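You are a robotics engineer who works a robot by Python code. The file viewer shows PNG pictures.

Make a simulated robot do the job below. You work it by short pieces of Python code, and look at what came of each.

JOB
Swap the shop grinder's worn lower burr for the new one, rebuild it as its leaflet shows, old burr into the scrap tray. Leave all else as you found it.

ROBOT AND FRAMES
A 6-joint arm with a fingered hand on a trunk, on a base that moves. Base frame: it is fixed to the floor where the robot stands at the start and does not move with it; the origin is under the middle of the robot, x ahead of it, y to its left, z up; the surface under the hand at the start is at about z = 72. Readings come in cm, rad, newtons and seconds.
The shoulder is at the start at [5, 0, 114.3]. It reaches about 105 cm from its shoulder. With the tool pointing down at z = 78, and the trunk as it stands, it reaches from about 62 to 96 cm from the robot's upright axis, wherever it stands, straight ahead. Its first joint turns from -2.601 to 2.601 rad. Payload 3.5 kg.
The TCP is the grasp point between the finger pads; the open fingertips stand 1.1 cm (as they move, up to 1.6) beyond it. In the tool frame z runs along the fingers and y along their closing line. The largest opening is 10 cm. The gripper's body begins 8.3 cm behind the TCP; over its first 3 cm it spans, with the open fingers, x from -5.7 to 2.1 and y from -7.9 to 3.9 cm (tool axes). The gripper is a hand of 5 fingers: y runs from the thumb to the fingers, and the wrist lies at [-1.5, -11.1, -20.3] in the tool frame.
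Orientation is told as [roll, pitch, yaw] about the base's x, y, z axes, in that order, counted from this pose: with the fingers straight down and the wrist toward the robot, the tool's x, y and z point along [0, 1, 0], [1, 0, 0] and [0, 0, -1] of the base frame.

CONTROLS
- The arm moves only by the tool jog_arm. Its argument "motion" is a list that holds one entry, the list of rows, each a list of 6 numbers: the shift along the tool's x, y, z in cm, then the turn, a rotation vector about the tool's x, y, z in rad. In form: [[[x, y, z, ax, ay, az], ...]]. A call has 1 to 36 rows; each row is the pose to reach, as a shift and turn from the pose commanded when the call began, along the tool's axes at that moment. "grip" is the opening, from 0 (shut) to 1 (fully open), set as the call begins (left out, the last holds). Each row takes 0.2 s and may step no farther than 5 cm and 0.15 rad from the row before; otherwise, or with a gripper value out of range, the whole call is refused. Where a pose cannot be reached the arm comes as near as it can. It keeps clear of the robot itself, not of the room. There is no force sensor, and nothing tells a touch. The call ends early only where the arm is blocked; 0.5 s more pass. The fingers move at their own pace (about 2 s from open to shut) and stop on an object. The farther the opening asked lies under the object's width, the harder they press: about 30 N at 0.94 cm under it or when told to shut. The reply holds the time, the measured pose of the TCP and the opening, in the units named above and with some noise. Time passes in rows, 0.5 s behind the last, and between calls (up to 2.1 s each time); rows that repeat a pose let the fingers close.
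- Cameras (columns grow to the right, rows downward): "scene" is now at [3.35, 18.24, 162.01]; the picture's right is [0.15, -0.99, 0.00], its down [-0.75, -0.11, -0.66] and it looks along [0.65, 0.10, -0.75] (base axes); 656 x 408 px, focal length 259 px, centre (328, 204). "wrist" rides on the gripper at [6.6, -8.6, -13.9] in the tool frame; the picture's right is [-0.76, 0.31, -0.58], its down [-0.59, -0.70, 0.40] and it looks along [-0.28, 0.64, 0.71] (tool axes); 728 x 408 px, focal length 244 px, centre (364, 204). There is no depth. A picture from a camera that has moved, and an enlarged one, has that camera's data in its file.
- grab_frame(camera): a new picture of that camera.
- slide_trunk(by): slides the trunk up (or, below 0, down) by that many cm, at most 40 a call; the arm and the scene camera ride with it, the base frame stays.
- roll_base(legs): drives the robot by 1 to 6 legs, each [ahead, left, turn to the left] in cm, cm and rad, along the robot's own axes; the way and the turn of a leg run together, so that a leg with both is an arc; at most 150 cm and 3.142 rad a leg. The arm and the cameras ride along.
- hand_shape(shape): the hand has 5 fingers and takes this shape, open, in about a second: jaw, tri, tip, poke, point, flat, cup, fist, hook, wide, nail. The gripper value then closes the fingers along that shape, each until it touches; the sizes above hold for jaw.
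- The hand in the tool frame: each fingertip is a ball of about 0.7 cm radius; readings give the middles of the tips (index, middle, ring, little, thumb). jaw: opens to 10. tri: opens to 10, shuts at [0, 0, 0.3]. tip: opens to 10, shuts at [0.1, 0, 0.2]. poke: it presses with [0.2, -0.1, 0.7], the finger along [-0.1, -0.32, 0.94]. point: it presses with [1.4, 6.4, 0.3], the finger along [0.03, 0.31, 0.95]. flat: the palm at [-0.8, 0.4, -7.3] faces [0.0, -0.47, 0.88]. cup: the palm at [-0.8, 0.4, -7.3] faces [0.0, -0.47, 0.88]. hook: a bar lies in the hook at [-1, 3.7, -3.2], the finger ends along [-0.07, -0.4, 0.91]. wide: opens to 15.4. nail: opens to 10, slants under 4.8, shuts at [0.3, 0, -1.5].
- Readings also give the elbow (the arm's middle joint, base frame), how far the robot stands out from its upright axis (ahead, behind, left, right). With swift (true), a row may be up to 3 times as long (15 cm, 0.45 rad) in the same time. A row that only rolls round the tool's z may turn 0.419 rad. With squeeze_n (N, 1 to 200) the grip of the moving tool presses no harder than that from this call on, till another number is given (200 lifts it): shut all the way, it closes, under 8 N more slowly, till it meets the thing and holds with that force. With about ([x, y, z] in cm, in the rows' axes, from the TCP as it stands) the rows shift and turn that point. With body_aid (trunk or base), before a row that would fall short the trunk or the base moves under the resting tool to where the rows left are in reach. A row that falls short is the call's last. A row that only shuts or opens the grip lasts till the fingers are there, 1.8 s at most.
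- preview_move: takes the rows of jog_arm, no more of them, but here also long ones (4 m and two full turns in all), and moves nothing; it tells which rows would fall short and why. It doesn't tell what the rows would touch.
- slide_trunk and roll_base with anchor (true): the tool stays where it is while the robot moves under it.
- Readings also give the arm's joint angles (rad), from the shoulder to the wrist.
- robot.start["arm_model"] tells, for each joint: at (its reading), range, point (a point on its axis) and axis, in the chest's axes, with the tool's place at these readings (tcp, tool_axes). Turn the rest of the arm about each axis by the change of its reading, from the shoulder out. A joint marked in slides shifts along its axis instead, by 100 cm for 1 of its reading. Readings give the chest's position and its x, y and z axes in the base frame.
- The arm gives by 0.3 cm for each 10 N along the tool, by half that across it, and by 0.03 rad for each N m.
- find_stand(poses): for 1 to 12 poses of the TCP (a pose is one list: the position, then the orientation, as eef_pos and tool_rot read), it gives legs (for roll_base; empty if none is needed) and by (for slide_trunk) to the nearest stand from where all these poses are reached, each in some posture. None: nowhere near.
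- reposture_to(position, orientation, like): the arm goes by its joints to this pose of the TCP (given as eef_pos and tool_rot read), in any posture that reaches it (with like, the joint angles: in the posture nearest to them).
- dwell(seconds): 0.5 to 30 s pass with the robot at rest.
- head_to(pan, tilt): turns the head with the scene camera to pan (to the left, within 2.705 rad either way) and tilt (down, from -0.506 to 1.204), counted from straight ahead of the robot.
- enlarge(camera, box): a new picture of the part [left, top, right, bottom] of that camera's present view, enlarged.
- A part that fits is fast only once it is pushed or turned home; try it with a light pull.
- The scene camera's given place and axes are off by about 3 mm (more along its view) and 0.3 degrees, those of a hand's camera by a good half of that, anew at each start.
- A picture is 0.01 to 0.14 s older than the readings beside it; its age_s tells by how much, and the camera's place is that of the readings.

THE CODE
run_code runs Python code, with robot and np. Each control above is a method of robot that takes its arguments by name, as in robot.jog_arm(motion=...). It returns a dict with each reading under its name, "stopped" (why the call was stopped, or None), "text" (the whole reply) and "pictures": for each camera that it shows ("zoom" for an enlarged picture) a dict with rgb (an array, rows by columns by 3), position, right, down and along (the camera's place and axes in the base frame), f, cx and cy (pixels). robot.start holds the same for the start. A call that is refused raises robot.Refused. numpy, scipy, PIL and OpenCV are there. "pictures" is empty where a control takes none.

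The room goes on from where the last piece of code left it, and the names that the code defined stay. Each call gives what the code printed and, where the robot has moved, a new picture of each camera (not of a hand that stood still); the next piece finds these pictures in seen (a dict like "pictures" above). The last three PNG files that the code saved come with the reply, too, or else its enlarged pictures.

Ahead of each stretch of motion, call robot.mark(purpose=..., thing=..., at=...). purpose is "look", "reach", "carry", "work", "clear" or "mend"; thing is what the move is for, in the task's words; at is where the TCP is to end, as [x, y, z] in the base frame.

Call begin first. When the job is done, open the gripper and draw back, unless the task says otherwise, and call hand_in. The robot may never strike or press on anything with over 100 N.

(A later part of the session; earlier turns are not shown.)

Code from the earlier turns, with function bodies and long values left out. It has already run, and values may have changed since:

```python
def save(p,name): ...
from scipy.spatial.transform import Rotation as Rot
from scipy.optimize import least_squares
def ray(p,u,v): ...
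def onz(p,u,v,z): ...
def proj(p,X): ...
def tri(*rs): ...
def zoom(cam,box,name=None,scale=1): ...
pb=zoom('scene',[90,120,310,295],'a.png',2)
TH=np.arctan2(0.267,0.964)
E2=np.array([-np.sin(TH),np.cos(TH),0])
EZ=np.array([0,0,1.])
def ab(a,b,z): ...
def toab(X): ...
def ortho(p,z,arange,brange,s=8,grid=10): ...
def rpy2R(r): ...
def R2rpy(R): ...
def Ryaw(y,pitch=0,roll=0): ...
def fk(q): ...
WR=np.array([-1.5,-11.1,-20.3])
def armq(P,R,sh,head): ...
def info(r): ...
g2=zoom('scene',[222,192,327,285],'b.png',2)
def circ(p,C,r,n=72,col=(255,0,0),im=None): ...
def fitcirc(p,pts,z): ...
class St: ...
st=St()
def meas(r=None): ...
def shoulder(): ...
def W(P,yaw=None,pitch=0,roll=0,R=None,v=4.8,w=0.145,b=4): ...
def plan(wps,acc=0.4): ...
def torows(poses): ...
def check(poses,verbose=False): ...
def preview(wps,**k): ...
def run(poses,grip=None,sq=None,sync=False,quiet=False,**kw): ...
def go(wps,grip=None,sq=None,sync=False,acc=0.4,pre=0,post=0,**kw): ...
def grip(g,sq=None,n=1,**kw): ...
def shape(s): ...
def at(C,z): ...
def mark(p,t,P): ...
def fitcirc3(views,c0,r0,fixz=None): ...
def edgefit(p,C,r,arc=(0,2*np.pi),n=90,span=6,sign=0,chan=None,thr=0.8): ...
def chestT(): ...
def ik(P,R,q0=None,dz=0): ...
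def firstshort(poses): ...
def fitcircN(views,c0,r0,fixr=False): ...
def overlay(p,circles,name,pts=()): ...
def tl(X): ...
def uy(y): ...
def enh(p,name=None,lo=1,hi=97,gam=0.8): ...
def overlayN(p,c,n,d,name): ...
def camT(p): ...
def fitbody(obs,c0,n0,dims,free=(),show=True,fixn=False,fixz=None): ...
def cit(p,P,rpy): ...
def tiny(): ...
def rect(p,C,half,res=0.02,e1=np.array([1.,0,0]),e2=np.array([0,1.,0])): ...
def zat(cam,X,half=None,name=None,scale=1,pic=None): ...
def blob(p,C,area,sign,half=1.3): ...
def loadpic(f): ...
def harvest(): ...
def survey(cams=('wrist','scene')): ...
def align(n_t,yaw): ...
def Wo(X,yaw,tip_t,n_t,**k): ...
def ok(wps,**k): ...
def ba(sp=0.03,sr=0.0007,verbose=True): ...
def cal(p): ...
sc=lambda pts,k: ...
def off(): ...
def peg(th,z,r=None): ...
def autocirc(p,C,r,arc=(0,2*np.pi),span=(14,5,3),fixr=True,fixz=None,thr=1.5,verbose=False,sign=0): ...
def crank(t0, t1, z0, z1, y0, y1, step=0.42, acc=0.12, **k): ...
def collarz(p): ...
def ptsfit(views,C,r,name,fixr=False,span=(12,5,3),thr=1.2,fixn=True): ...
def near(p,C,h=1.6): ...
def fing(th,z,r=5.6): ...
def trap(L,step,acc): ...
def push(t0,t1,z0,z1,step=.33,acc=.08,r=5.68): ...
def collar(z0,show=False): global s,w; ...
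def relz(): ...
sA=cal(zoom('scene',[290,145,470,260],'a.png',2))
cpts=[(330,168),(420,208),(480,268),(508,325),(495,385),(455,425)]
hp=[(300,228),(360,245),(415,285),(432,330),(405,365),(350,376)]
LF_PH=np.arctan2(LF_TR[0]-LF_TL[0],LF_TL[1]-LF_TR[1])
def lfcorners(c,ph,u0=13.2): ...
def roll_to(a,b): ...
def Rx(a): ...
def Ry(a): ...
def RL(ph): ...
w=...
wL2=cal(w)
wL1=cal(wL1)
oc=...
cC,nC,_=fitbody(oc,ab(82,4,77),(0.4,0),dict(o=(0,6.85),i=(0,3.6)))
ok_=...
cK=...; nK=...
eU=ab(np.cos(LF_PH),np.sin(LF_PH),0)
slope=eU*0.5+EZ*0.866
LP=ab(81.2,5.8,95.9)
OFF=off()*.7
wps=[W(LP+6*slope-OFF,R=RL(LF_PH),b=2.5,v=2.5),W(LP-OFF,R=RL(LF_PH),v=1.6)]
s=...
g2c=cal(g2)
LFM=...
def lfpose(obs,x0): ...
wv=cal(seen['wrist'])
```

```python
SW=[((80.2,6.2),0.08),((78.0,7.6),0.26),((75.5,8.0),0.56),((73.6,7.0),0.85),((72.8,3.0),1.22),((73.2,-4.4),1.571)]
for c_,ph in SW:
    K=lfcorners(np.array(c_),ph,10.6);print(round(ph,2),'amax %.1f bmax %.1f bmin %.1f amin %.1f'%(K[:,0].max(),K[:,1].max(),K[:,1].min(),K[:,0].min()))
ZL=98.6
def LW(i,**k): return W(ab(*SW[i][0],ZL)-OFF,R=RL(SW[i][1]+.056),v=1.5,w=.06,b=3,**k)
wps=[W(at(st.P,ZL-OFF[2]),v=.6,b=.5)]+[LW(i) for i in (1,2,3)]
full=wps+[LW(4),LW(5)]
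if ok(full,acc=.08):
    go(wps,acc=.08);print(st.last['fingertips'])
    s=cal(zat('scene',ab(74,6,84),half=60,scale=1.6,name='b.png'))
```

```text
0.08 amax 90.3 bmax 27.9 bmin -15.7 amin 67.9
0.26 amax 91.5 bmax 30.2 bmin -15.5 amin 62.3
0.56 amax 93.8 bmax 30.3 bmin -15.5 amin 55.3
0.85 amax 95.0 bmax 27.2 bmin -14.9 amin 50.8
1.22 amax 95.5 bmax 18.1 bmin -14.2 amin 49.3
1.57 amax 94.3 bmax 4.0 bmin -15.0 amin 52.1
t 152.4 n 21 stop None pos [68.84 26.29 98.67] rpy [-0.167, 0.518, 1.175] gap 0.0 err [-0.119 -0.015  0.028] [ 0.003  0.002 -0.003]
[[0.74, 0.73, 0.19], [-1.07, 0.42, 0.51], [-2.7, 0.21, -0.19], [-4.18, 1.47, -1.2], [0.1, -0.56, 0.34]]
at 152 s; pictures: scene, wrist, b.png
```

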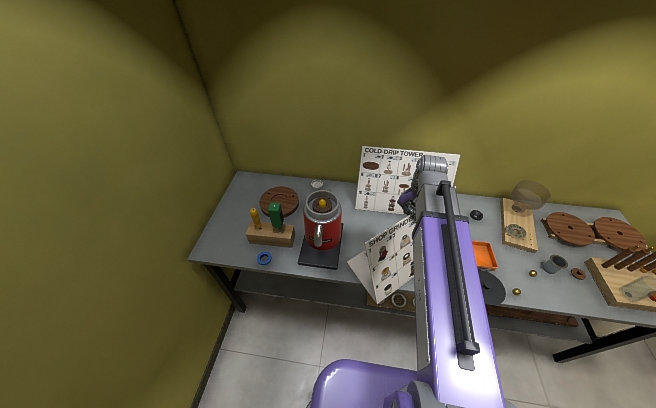

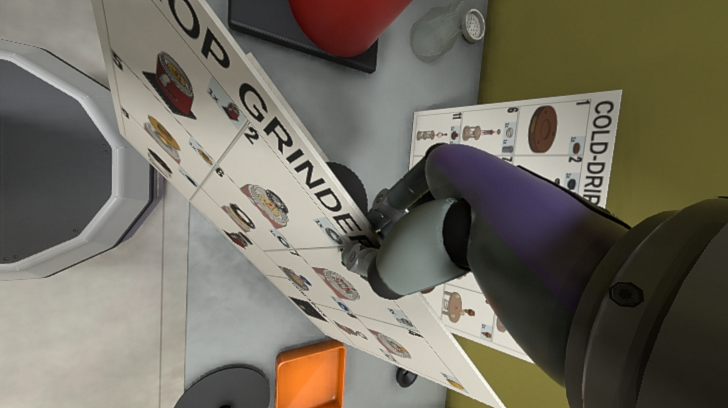

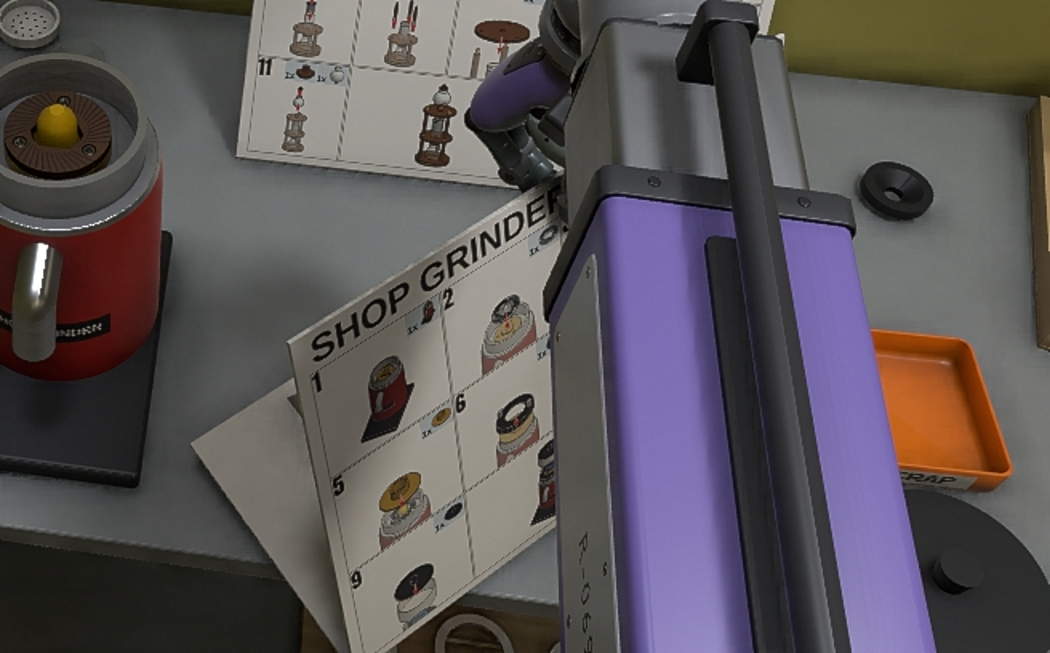

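```python
wv=cal(seen['wrist'])
x=lfpose([(s,'TL',(291,343)),(s,'FL',(190,443)),(wv,'BL',(119,134)),(wv,'FL',(249,53)),(wv,'TR',(508,410))],[66,0,72.5,.85,-.1,0])
print(toab(meas()[0]))
```

```text
origin [66.699  0.088 73.03 ] yaw,pitch,roll [ 0.748 -0.152 -0.034] res 0.11 {'BL': [52.4, 15.6, 72.6], 'BR': [80.9, -15.4, 74.0], 'TL': [59.6, 23.4, 100.5], 'TR': [88.1, -7.6, 101.9], 'FL': [66.2, 28.3, 75.6], 'FR': [94.6, -2.7, 77.0]}
[73.36   6.961 98.67 ]
at 152 s; pictures: none, as the robot has not moved
```

```python
wps=[W(ab(72.8,3.0,ZL)-OFF,R=RL(1.36),v=1.5,w=.06,b=3),W(ab(73.2,-5.2,ZL)-OFF,R=RL(1.72),v=1.5,w=.06,b=.6),W(ab(73.2,-5.2,97.9)-OFF,R=RL(1.72),v=.5,b=.3),W(ab(73.2,-3.6,97.15)-OFF,R=RL(1.72),v=.6,b=.6),W(ab(73.2,-1.9,96.15)-OFF,R=RL(1.72),v=.6)]
if ok(wps,acc=.08):
    go(wps,acc=.08);print(st.last['fingertips'])
    s=cal(zat('scene',ab(74,0,84),half=60,scale=1.6,name='b.png'))
```

```text
t 157.9 n 26 stop None pos [70.92 17.74 96.39] rpy [-0.167, 0.53, 1.992] gap 0.0 err [-0.029  0.119  0.198] [-0.01  -0.002  0.   ]
[[0.53, 0.74, 0.17], [-1.07, 0.42, 0.51], [-2.75, 0.33, 0.05], [-4.16, 1.43, -1.2], [-0.04, -0.65, 0.33]]
at 158 s; pictures: scene, wrist, b.png
```

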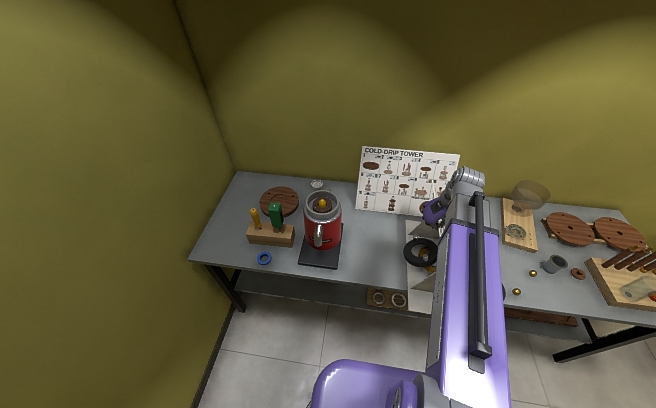

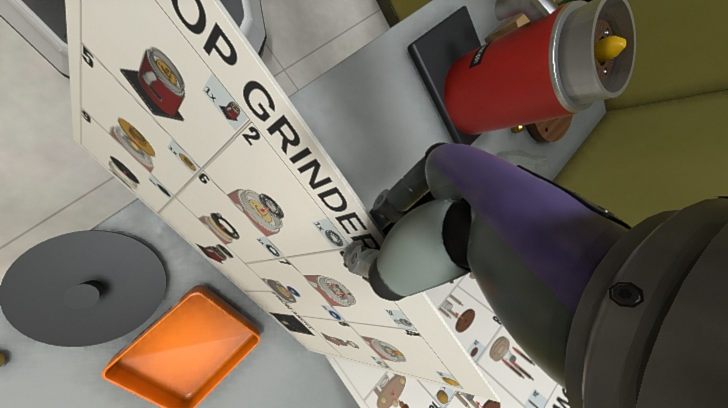

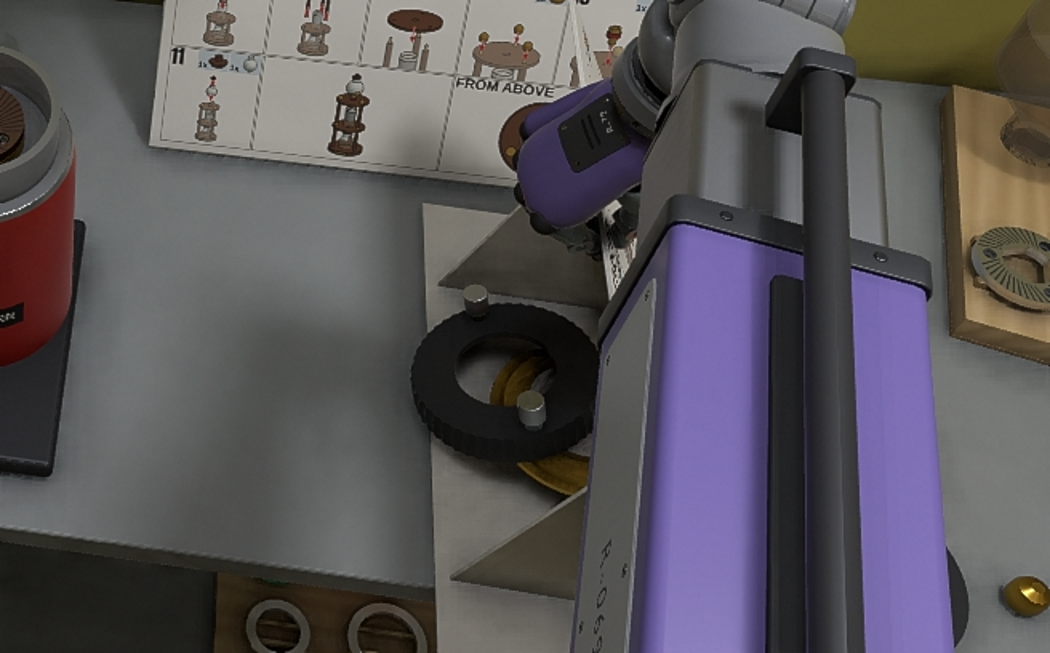

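```python
LF_PARK=(st.P.copy(),st.R.copy())
grip(0.35)
sl2=E2*0.5+EZ*0.866
mark('mend','collar',ab(75,4.5,74))
RC=Ryaw(TH-1.57)@Rx(-0.35)
wps=[W(st.P+7*sl2,v=3,b=3),W(ab(75,12,103),TH+0.5,b=10),W(ab(75,15,92),TH-1.0,b=8),W(ab(75,9,81),R=RC)]
if ok(wps):
    go(wps);shape('tri');survey()
    w=cal(zat('wrist',ab(75,-2,75),half=100,scale=1.7));enh(w,'a.png',hi=90,gam=.7)
    s=cal(zat('scene',ab(74,0,76),half=30,scale=1.6));enh(s,'b.png',hi=90,gam=.7)
```

```text
t 159.8 n 1 stop None pos [70.93 17.58 96.34] rpy [-0.165, 0.521, 1.992] gap 3.83 err [-0.019 -0.041  0.148] [-0.003  0.004 -0.001]
rows 29 L 47.1..63.8 bend 0.90..1.58 el -0.39..0.09
would fall short: row 15, 16, 17, 18, 19, 20, 21, 27, 28, 29 (row 15: joint 3 at its end (1 is at the shoulder); short by 1.1 cm and 0.14 rad; another posture of the arm reaches the last pose; with body_aid the robot looks for a place from which the rows are i
at 160 s; pictures: scene, wrist, t.png
```

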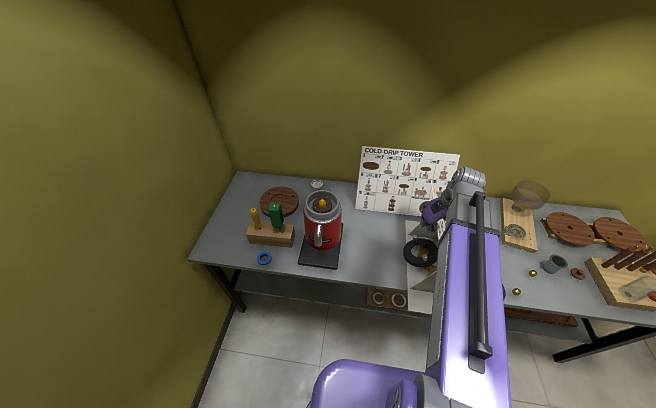

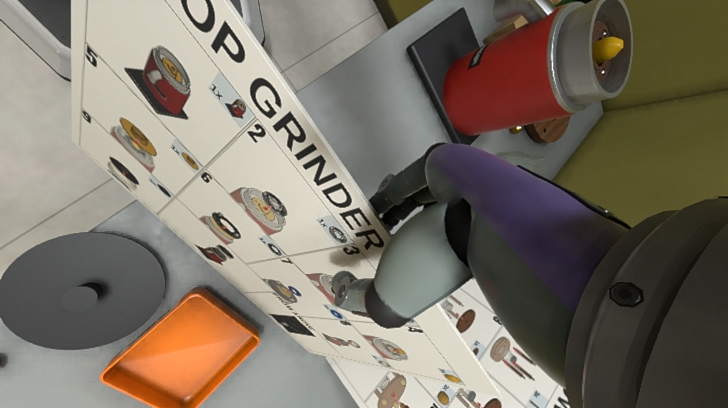

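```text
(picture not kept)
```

```python
def showq(wps,every=2,**k):
    ps=plan(wps,**k);q=None
    for i,(P,R) in enumerate(ps):
        q=ik(P,R,q)
        if i%every==0 or i==len(ps)-1: print(i+1,np.round(toab(P),1),'wrist',np.round(toab(P+R@WR),1),np.round(q[3:],2))
RC=Ryaw(TH-1.45)@Rx(-0.25)
wps=[W(st.P+7*sl2,v=3,b=3),W(ab(81,10,103),TH+0.4,b=8),W(ab(80,12,95),TH-0.7,b=8),W(ab(75,7,80.5),R=RC)]
showq(wps);print(ok(wps))
```

```text
1 [73.1 -1.5 97. ] wrist [ 71.1  -1.4 120.1] [ 0.07  0.17 -1.48 -2.03]
3 [ 73.2   1.4 101.7] wrist [ 71.3   1.3 124.8] [ 0.07  0.17 -1.56 -1.94]
5 [ 74.6   3.1 102.4] wrist [ 73.1   1.5 125.5] [ 0.09  0.23 -1.55 -1.68]
7 [ 76.1   4.8 102.5] wrist [ 74.1   1.1 125.4] [ 0.1   0.3  -1.5  -1.42]
9 [ 77.6   6.4 102.7] wrist [ 74.    1.2 125. ] [ 0.1   0.36 -1.41 -1.17]
11 [ 79.1   8.  102.8] wrist [ 73.1   1.9 124.4] [ 0.09  0.38 -1.27 -0.92]
13 [ 80.5   9.5 102.7] wrist [ 71.6   3.9 123.4] [ 0.07  0.34 -1.1  -0.64]
15 [ 80.8  10.4 101.3] wrist [ 70.1   7.1 121.6] [ 0.05  0.16 -0.96 -0.27]
17 [80.5 10.9 99.3] wrist [ 69.3  10.7 119.6] [ 0.05 -0.1  -0.91  0.16]
19 [80.3 11.4 97.2] wrist [ 69.5  14.4 117.5] [ 0.05 -0.35 -0.95  0.6 ]
21 [79.7 11.5 94.6] wrist [ 69.9  17.6 114.7] [ 0.06 -0.55 -1.04  1.  ]
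23 [78.3 10.3 90.1] wrist [ 69.7  19.9 109.4] [ 0.07 -0.73 -1.13  1.38]
25 [76.5  8.5 84.9] wrist [ 70.2  21.6 103. ] [ 0.09 -0.86 -1.26  1.71]
27 [75.2  7.2 81. ] wrist [71.4 22.4 98.1] [ 0.12 -0.9  -1.39  1.92]
28 [75.   7.  80.5] wrist [71.6 22.5 97.4] [ 0.13 -0.91 -1.4   1.94]
rows 28 L 52.6..60.8 bend 0.91..1.57 el -0.39..0.09
would fall short: row 27, 28 (row 27: joint 6 at its end (1 is at the shoulder); short by 0.5 cm and 1.676 rad; another posture of the arm reaches the last pose; with body_aid the robot looks for a place from which the rows are in reach)
False
at 160 s; pictures: scene, wrist, t.png
```

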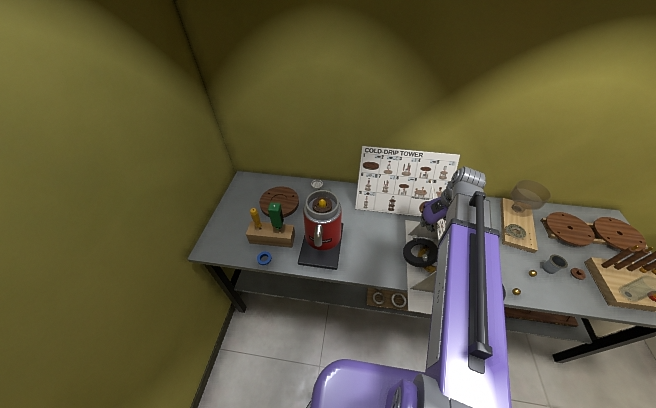

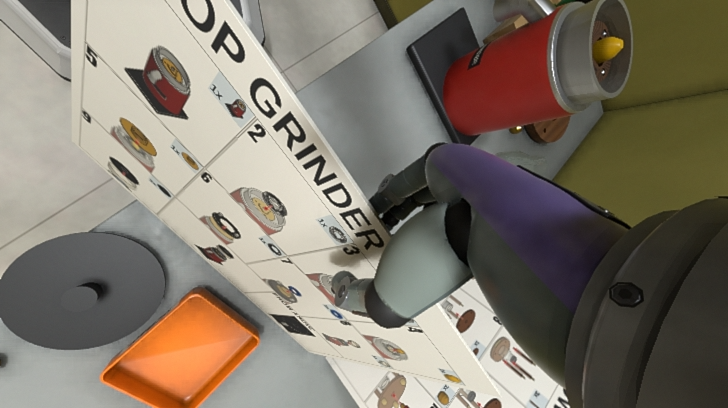

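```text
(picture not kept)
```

```python
def torows(poses):
    out=[];prev=np.zeros(3)
    for P,R in poses:
        r=Rot.from_matrix(st.R.T@R).as_rotvec();m=np.linalg.norm(r)
        if m>1e-6:
            c=[r*(1+2*np.pi*k/m) for k in (0,-1,1)];r=min(c,key=lambda v:np.linalg.norm(v-prev))
        prev=r;out.append([float(v) for v in np.r_[st.R.T@(P-st.P),r]])
    return out
if ok(wps):
    go(wps);shape('tri');survey()
    w=cal(zat('wrist',ab(75,-2,75),half=100,scale=1.7));enh(w,'a.png',hi=90,gam=.7)
    s=cal(zat('scene',ab(74,0,76),half=30,scale=1.6));enh(s,'b.png',hi=90,gam=.7)
```

```text
t 165.8 n 28 stop None pos [70.44 26.92 80.46] rpy [-0.003, -0.255, -1.182] gap 3.82 err [ 0.03   0.155 -0.04 ] [-0.006  0.001 -0.003]
t 166.7 tri 9.92 [[0.92, 5.45, 0.02], [-0.9, 5.62, 0.39], [-2.42, -1.51, -3.43], [-3.52, -1.38, -4.21], [0.02, -5.74, 0.29]] [70.45, 26.93, 80.5]
at 167 s; pictures: scene, wrist, t.png, a.png, b.png
```

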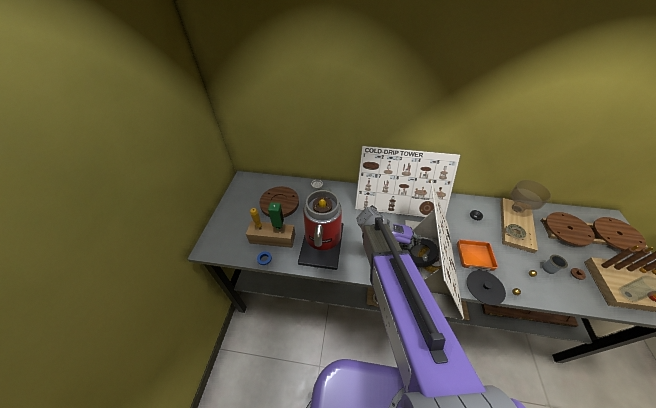

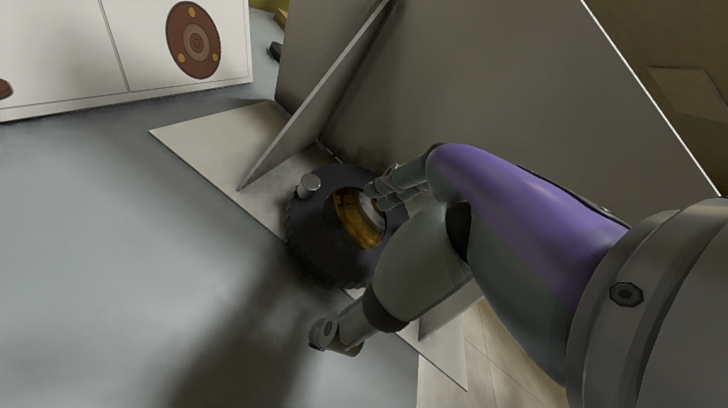

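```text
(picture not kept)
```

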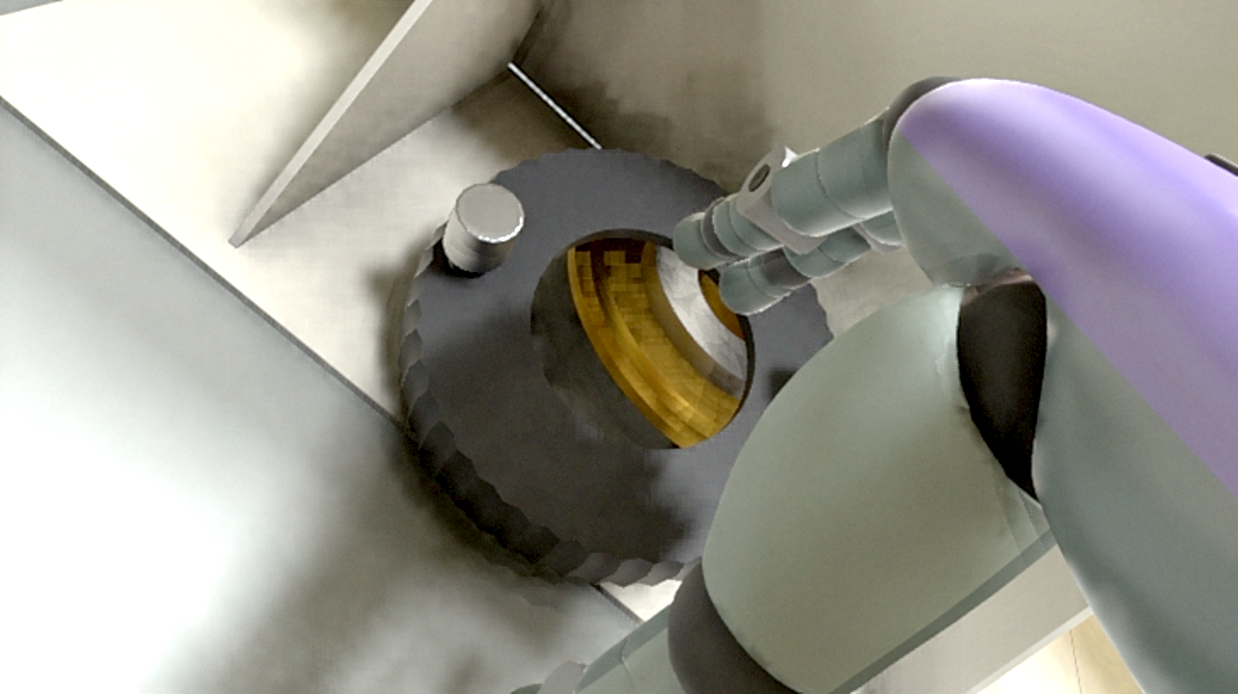

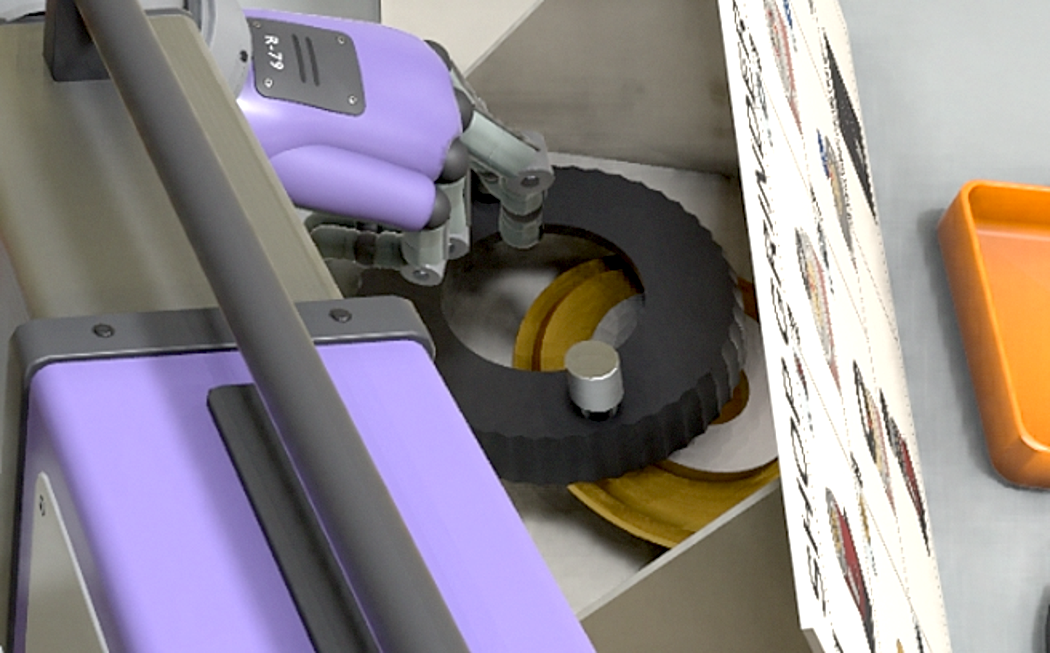

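```python
ba(verbose=False);w=cal(w);s=cal(s)
oc=[(w,'i',[(531,318),(545,268),(575,238),(620,229),(665,237),(755,360),(740,412),(705,441),(670,449),(600,432),(550,380)]),(w,'o',[(515,165),(590,149),(660,161),(720,188),(818,295),(833,335)]),
    (s,'i',[(441,290),(460,250),(560,225),(610,240),(644,295),(625,340),(530,371),(475,352)]),(s,'o',[(570,167),(640,185),(705,235),(733,300),(715,365),(640,418),(560,436),(490,434)])]
cC,nC,_=fitbody(oc,ab(75,-1,77),(-.1,0.4),dict(o=(0,6.85),i=(0,3.6)));print(toab(cC),toab(nC))
pk=[(w,'p',[(568,262),(580,325),(620,390),(670,442)]),(s,'p',[(514,360),(530,310),(575,268),(615,255),(570,487),(620,527),(665,547)])]
cK,_,_=fitbody(pk,ab(73.5,-6.5,75.6),(0,0),dict(p=(0,6.15)),fixn=True);print(toab(cK))
print('pegs',toab(cC+nC*2.7),[toab((lambda O,d:O+d*((cC+2.7*nC-O)@nC)/(d@nC))(*ray(p_,*uv))) for p_,uv in [(w,(489,212)),(s,(592,359))]])
x=lfpose([(w,'FR',(-2,97)),(s,'TL',(812,630))]+[(cal(seen['wrist']),'FR',(148,130)),(cal(seen['wrist']),'FL',(467,391))],[73,-15,72.2,1.57,0,0]);tiny()
```

```text
c [72.341 19.721 77.252] n [0.103 0.33  0.938] {'o': [0.0, 6.85], 'i': [0.0, 3.6]} res 0.067 0.185
[74.98  -0.304 77.252] [0.187 0.291 0.938]
c [71.438 13.726 75.235] n [-0.  0.  1.] {'p': [0.0, 6.15]} res 0.065 0.141
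[72.51  -5.841 75.235]
pegs [75.486  0.481 79.785] [array([80.646,  1.801, 78.346]), array([69.982, -0.71 , 81.254])]
origin [ 71.738 -15.575  71.321] yaw,pitch,roll [1.535 0.002 0.024] res 0.82 {'BL': [50.7, -14.8, 72.1], 'BR': [92.8, -16.3, 71.1], 'TL': [51.9, -0.0, 98.1], 'TR': [93.9, -1.6, 97.1], 'FL': [51.4, 4.2, 72.2], 'FR': [93.5, 2.7, 71.2]}
at 167 s; pictures: t.png
```

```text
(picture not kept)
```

```python
def frameR(z,y):
    z=np.array(z,float)/np.linalg.norm(z);y=np.array(y,float);y=y-z*(y@z);y/=np.linalg.norm(y);return np.array([np.cross(y,z),y,z]).T
RC=frameR(-nC,uy(TH-1.45));TC_=cC-5.25*RC[:,1]-0.3*nC;OFF=off()*.7
print(toab(TC_),toab(TC_+RC@WR))
wps=[W(TC_+2.5*nC-OFF,R=RC,v=1,b=1.2),W(TC_-OFF,R=RC,v=.8)]
if ok(wps):
    go(wps,grip=0.47,acc=.12)
    grip(0,sq=20,n=2);print(st.last['fingertips'])
    go(W(st.P+2*nC+0.5*E2,v=.6));print(st.last['fingertips'])
    w=cal(zat('wrist',st.P+RC@[0,5,0],half=100,scale=1.5));enh(w,'a.png',hi=90,gam=.7)
    s=cal(zat('scene',ab(74,0,76),half=30,scale=1.5));enh(s,'b.png',hi=90,gam=.7)
```

```text
[73.996  4.595 75.611] [74.391 20.859 92.13 ]
t 169.3 n 10 stop None pos [69.98 24.23 75.61] rpy [-0.242, -0.261, -1.119] gap 4.56 err [-0.078  0.166 -0.001] [-0.     0.002 -0.003]
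t 170.8 n 2 stop None pos [69.94 24.21 75.58] rpy [-0.241, -0.262, -1.121] gap 2.42 err [-0.118  0.146 -0.031] [-0.001  0.001 -0.005]
[[0.94, 1.84, 0.37], [-0.77, 1.87, 0.34], [-2.3, -1.8, -4.35], [-3.21, -1.71, -5.3], [0.04, -2.19, 0.33]]
t 172.2 n 5 stop None pos [69.85 25.28 77.49] rpy [-0.241, -0.259, -1.119] gap 1.5 err [-0.28   0.074  0.002] [ 0.002  0.002 -0.003]
[[0.76, 1.39, 0.33], [-0.83, 1.58, 0.34], [-2.29, -2.0, -5.37], [-3.2, -1.69, -6.22], [-0.08, -1.83, 0.36]]
at 172 s; pictures: scene, wrist, a.png, b.png
```

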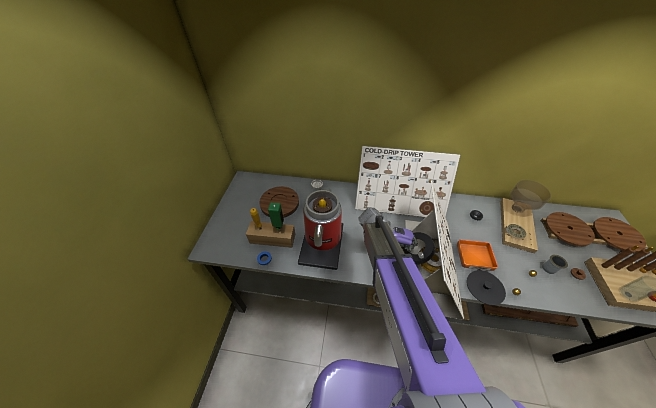

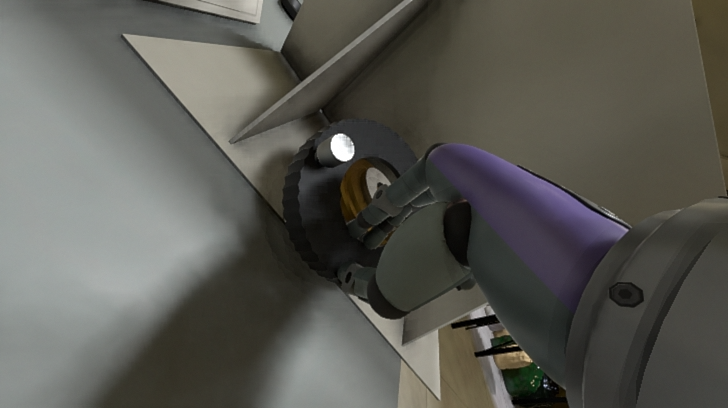

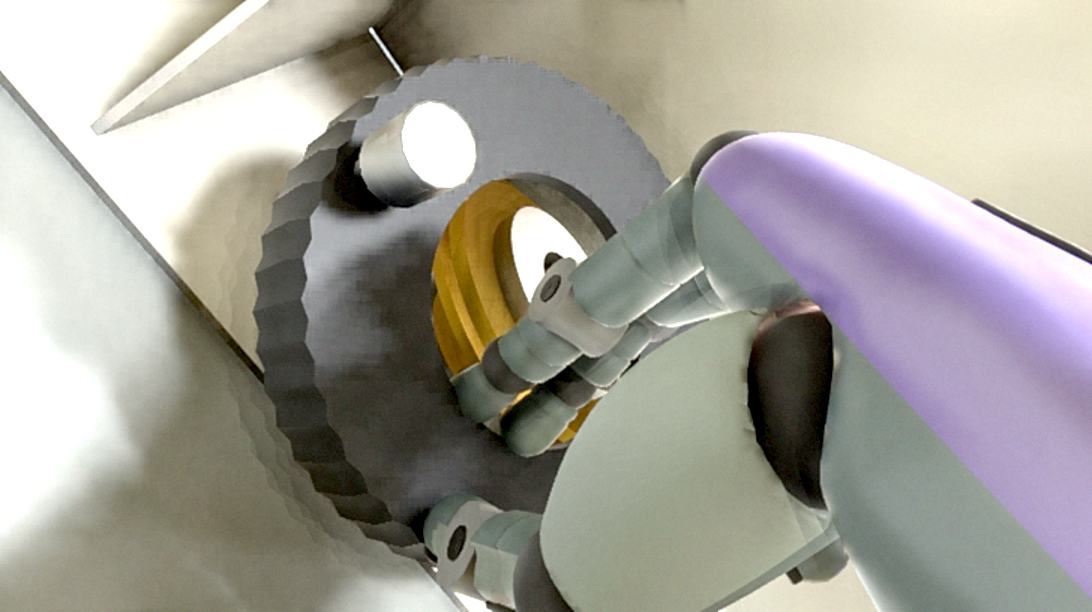

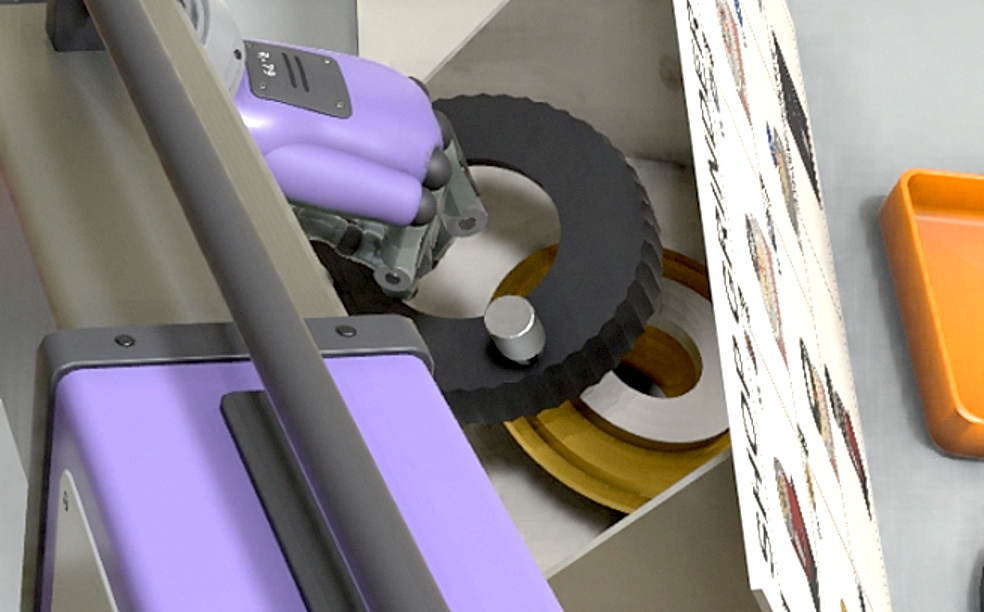

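```python
oc=[(w,'i',[(430,280),(445,228),(480,188),(530,173),(580,192),(612,228),(437,335),(452,370)]),(w,'o',[(420,70),(480,56),(560,72),(620,115),(665,170),(310,220),(303,290),(315,385),(345,460)]),
    (s,'i',[(475,159),(520,166),(555,200),(562,235),(540,285),(460,318),(415,310)]),(s,'o',[(440,98),(500,95),(570,120),(625,175),(643,240),(625,310),(560,365),(480,388)])]
cC,nC2,_=fitbody(oc,cC+2*nC,(0.1,0.6),dict(o=(0,6.85),i=(0,3.6)));print(toab(cC),toab(nC2))
ct=st.R.T@(cC-st.P);cnn=st.R.T@nC2;print('in tool',ct,cnn,np.degrees(np.arccos(-cnn[2])))
overlayN(w,cC,nC2,dict(o=(0,6.85),i=(0,3.6),b=(2,6.85)),'a.png')
```

```text
c [72.009 21.816 79.216] n [-0.106  0.435  0.894] {'o': [0.0, 6.85], 'i': [0.0, 3.6]} res 0.08 0.279
[75.22   1.804 79.216] [0.014 0.448 0.894]
in tool [ 0.037  4.186 -0.696] [-0.139 -0.191 -0.972] 13.681631965045957
at 172 s; pictures: a.png
```

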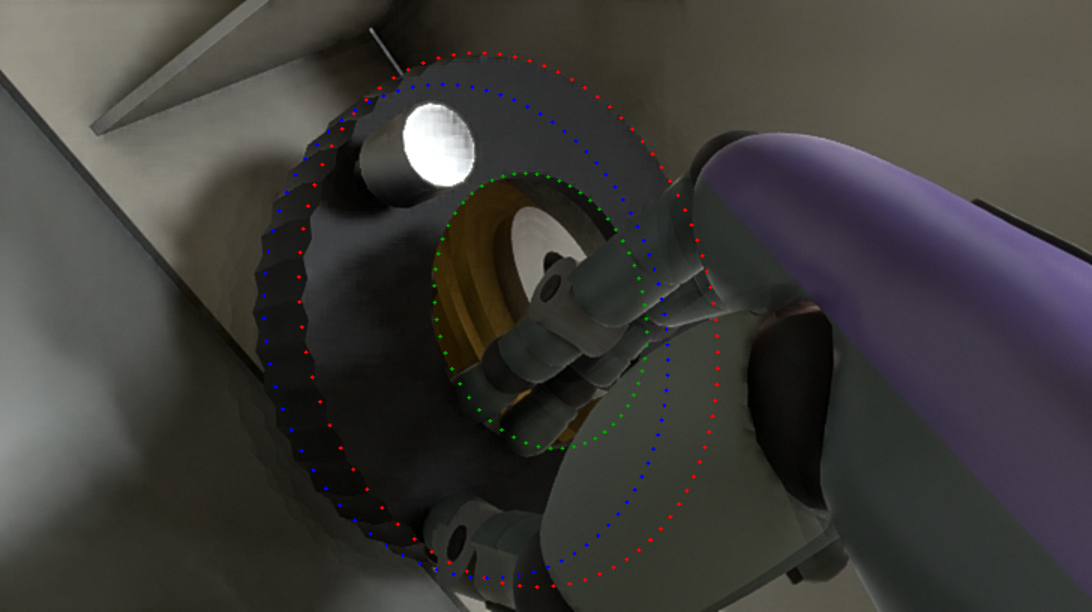

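```python
PCOL=ab(88,19,0)
mark('mend','collar',at(PCOL,75))
wps=[W(st.P+E2*5+[0,0,.3],v=2,b=2.5),Wo(ab(80,15,77),TH-1.1,ct,cnn,v=2.5,b=4),Wo(at(PCOL,76),TH-0.6,ct,cnn,v=2.5,b=1),Wo(at(PCOL,74.8),TH-0.6,ct,cnn,v=.8)]
if ok(wps,acc=.2):
    go(wps,acc=.2);print(st.last['fingertips'])
    w=cal(zat('wrist',at(PCOL,75),half=110,scale=1.5));enh(w,'a.png',hi=90,gam=.7)
    s=cal(zat('scene',ab(72,-4,76),half=26,scale=1.5));enh(s,'b.png',hi=90,gam=.7)
```

```text
t 175.6 n 15 stop None pos [75.68 43.35 75.23] rpy [-0.148, 0.194, -0.345] gap 1.31 err [-0.018  0.25   0.301] [-0.005  0.003 -0.   ]
[[0.95, 1.17, 0.29], [-0.98, 1.17, 0.07], [-2.32, -1.92, -5.55], [-3.2, -1.69, -6.22], [-0.17, -1.89, 0.27]]
at 176 s; pictures: scene, wrist, a.png, b.png
```

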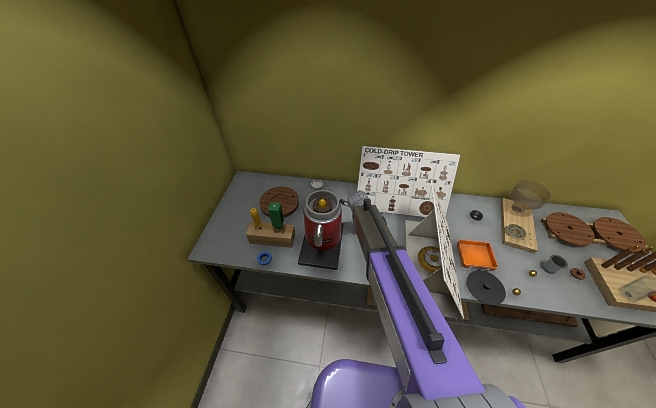

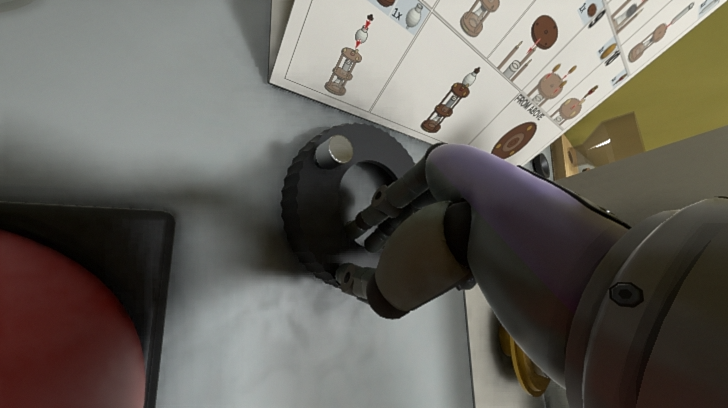

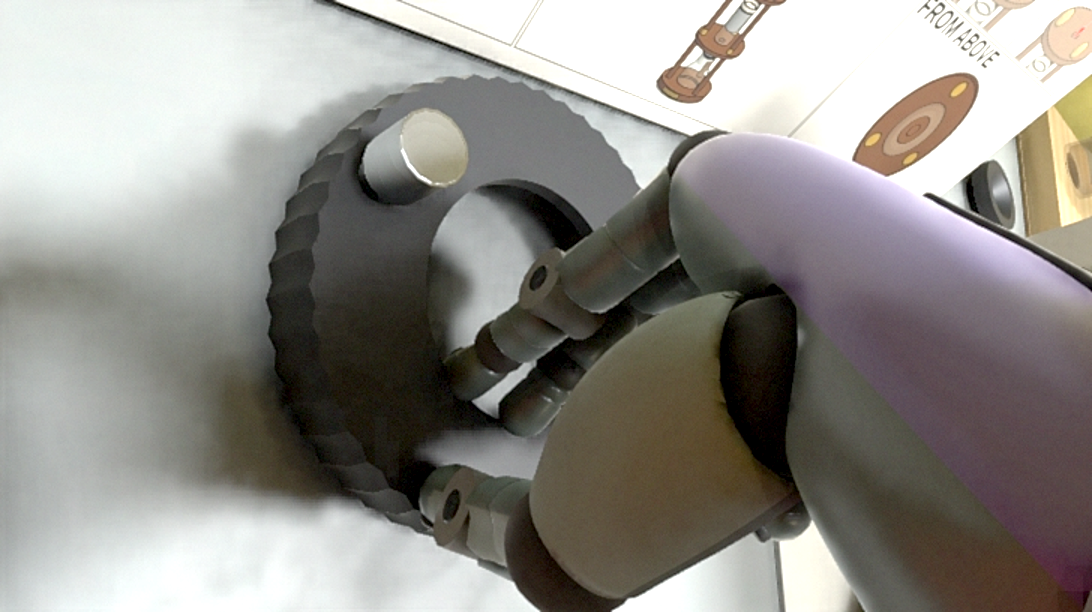

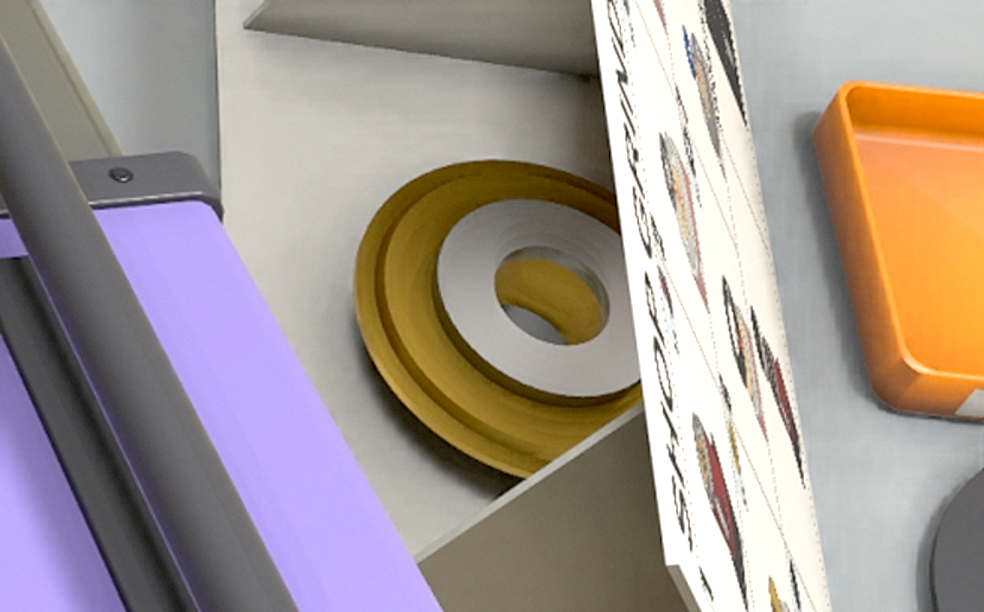

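```python
go(W(st.P+[0,0,-0.3],v=.4),grip=0.46,post=3)
cK,_,KD=fitbody([(s,'p',[(354,280),(372,225),(420,178),(490,159),(560,170),(365,335),(420,420),(520,478)]),(s,'b',[(438,262),(460,218),(520,199),(590,213),(455,320),(520,375),(595,397)]),(s,'h',[(495,280),(510,252),(540,246),(590,272),(609,310),(590,339),(560,344),(515,320)])],ab(72.5,-5.8,75.65),(0,0),dict(p=(0,6.15),b=(-1.3,3.8),h=(-1.3,1.8)),free=[('b',0),('h',0),('h',1),('b',1),('p',1)],fixn=True,fixz=75.65);print(toab(cK))
RK=Ryaw(TH+1.57)@Rx(1.13)
mark('mend','upper carrier',cK+5.2*E2)
wps=[W(st.P+[0,0,7],v=3,b=4),W(ab(78,15,87),R=Ryaw(TH+0.6)@Rx(0.5),b=8),W(cK+11*E2+[0,0,2.5],R=RK)]
if ok(wps):
    go(wps,grip=0.46);survey()
    w=cal(zat('wrist',cK,half=100,scale=1.6));enh(w,'a.png',hi=90,gam=.7)
    s=cal(zat('scene',ab(78,10,76),half=40,scale=1.6));enh(s,'b.png',hi=90,gam=.7)
else: showq(wps)
```

```text
t 176.9 n 4 stop None pos [75.57 43.12 74.63] rpy [-0.144, 0.187, -0.345] gap 4.94 err [-0.128  0.02   0.001] [-0.003 -0.005 -0.001]
c [71.235 13.757 75.65 ] n [-0.  0.  1.] {'p': [0.0, 6.18], 'b': [-1.63, 3.74], 'h': [-1.51, 1.85]} res 0.051 0.138
[72.322 -5.756 75.65 ]
t 181.7 n 21 stop None pos [68.25 24.35 78.1 ] rpy [-0.005, 1.133, 1.834] gap 4.43 err [-0.048 -0.008 -0.05 ] [-0.002 -0.003 -0.002]
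at 182 s; pictures: scene, wrist, t.png, a.png, b.png
```

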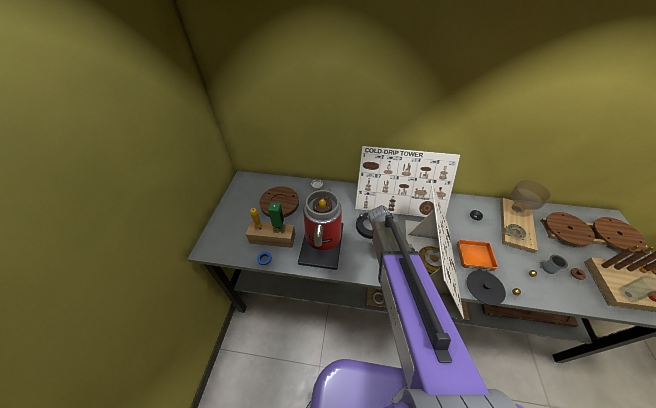

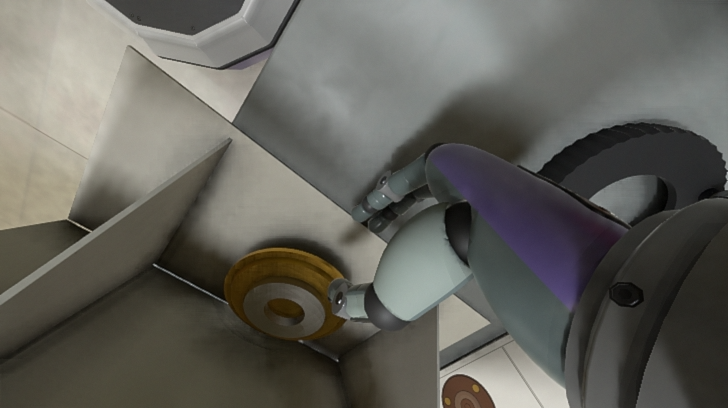

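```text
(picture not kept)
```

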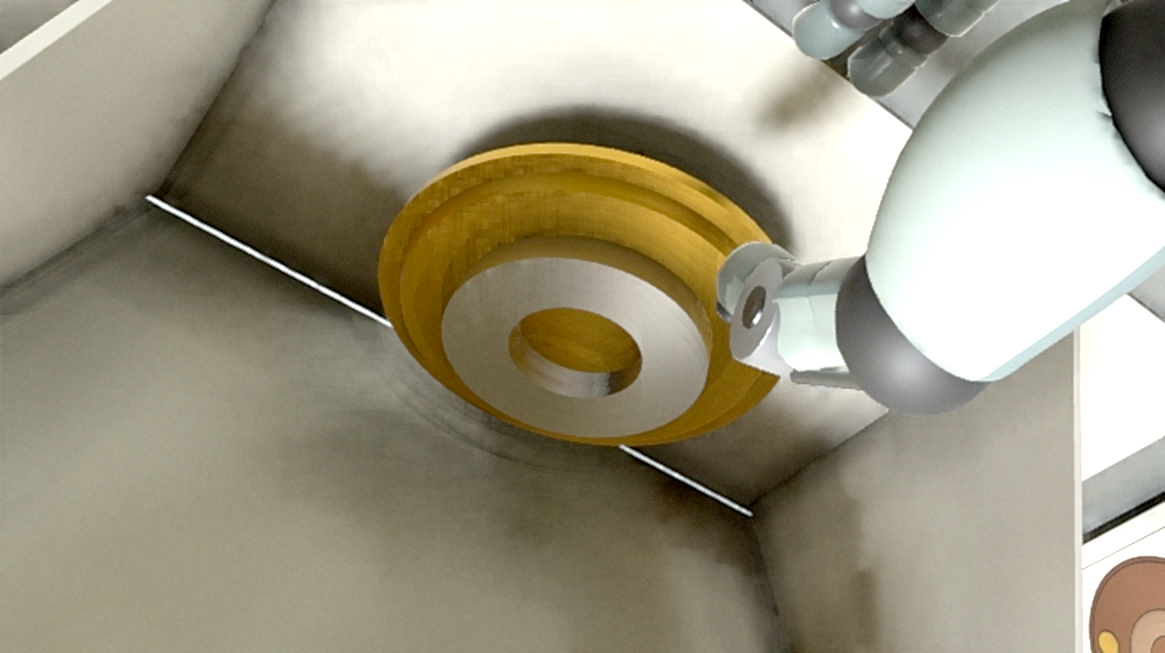

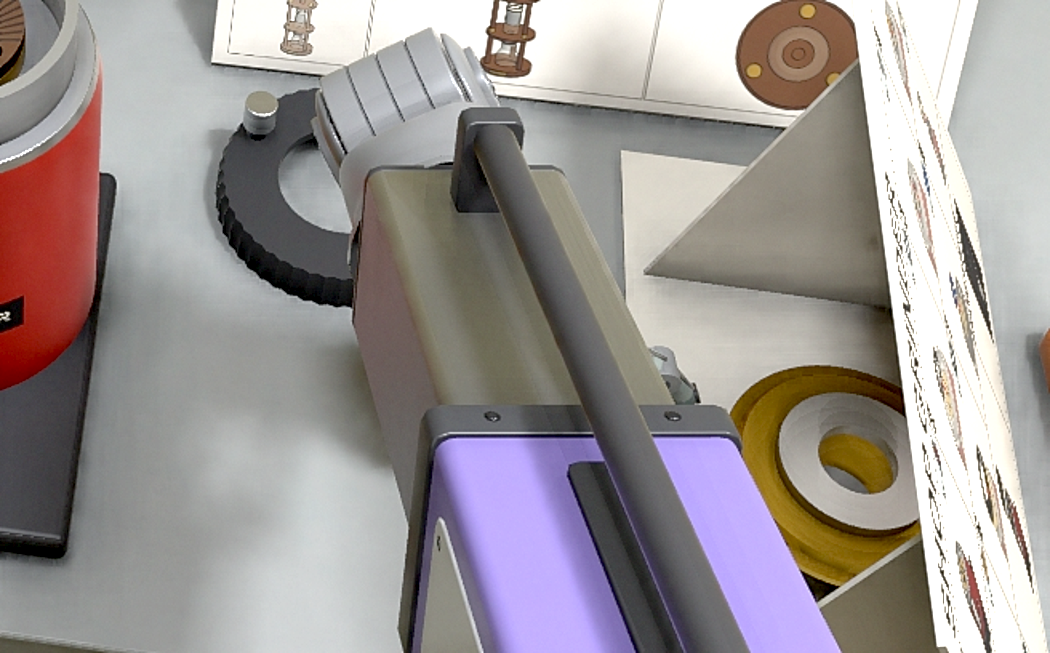

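```python
ba(verbose=False);w=cal(w);s=cal(s)
ob=[(w,'b',[(441,325),(455,288),(500,263),(545,256),(620,272),(680,310),(711,365),(685,415),(605,437),(520,420),(465,380)]),(s,'b',[(778,440),(795,406),(840,392),(890,404),(795,485),(840,519),(890,530)]),
    (w,'h',[(509,343),(525,316),(563,306),(615,322),(641,362),(628,389),(590,398),(535,381)]),(s,'h',[(819,453),(845,433),(880,444),(897,470),(870,493),(835,481)]),
    (w,'p',[(378,275),(400,215),(470,165),(555,153),(650,172),(720,212),(395,330),(440,385),(620,446),(700,435),(760,400)]),(s,'p',[(735,405),(770,376),(815,365),(870,374),(800,565),(835,587)]),
    (w,'s',[(399,285),(420,235),(480,200),(550,191),(640,207),(710,245)])]
cK,nK,KD=fitbody(ob,cK,(0,0),dict(p=(0,6.15),s=(-.5,5.3),b=(-1.5,3.8),h=(-1.5,1.85)),free=[('p',1),('s',0),('b',0),('b',1),('h',0),('h',1)]);print(toab(cK),toab(nK))
overlayN(w,cK,nK,KD,'a.png')
```

```text
c [71.535 13.628 75.323] n [-0.002 -0.005  1.   ] {'p': [0.0, 6.19], 's': [-0.41, 5.3], 'b': [-1.33, 3.81], 'h': [-1.23, 1.83]} res 0.06 0.204
[72.577 -5.961 75.323] [-0.003 -0.004  1.   ]
at 182 s; pictures: a.png
```

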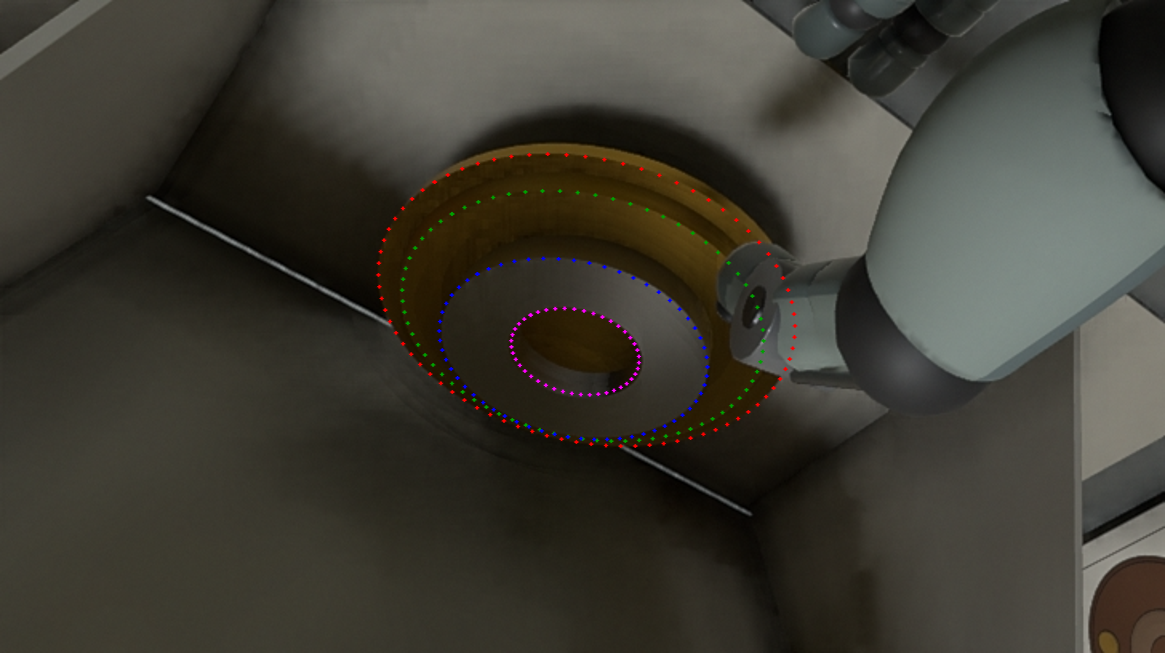

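```python
OFF=off()*.7;TK=at(cK+3.95*E2,75.98)
wps=[W(TK+4.5*E2+[0,0,.15]-OFF,R=RK,v=1.2,b=1.5),W(TK-OFF,R=RK,v=1)]
if ok(wps):
    go(wps,grip=0.32,acc=.15)
    grip(0,sq=22,n=2);print(st.last['fingertips'])
    go(W(st.P+E2*1.5+[0,0,1.8],v=.6));print(st.last['fingertips'])
    w=cal(zat('wrist',cK+[0,0,1],half=110,scale=1.5));enh(w,'a.png',hi=90,gam=.7)
    s=cal(zat('scene',ab(72,-3,76),half=24,scale=1.3));enh(s,'b.png',hi=90,gam=.7)
```

```text
t 184.0 n 9 stop None pos [70.56 17.53 76.15] rpy [-0.004, 1.133, 1.836] gap 3.17 err [0.045 0.09  0.135] [-0.002 -0.002 -0.001]
t 185.4 n 2 stop None pos [70.55 17.51 76.1 ] rpy [-0.002, 1.133, 1.836] gap 1.88 err [0.035 0.07  0.085] [-0.003 -0.002 -0.002]
[[0.87, 1.84, 0.28], [-0.86, 1.25, 0.33], [-2.31, -1.71, -4.21], [-3.27, -1.64, -5.0], [0.01, -1.66, 0.28]]
t 186.9 n 5 stop None pos [70.19 19.1  77.85] rpy [-0.003, 1.131, 1.836] gap 1.5 err [0.076 0.214 0.035] [-0.001 -0.001 -0.001]
[[0.77, 1.58, 0.3], [-1.06, 1.11, 0.32], [-2.27, -1.87, -5.34], [-3.27, -1.68, -6.23], [0.23, -1.22, 0.24]]
at 187 s; pictures: scene, wrist, a.png, b.png
```

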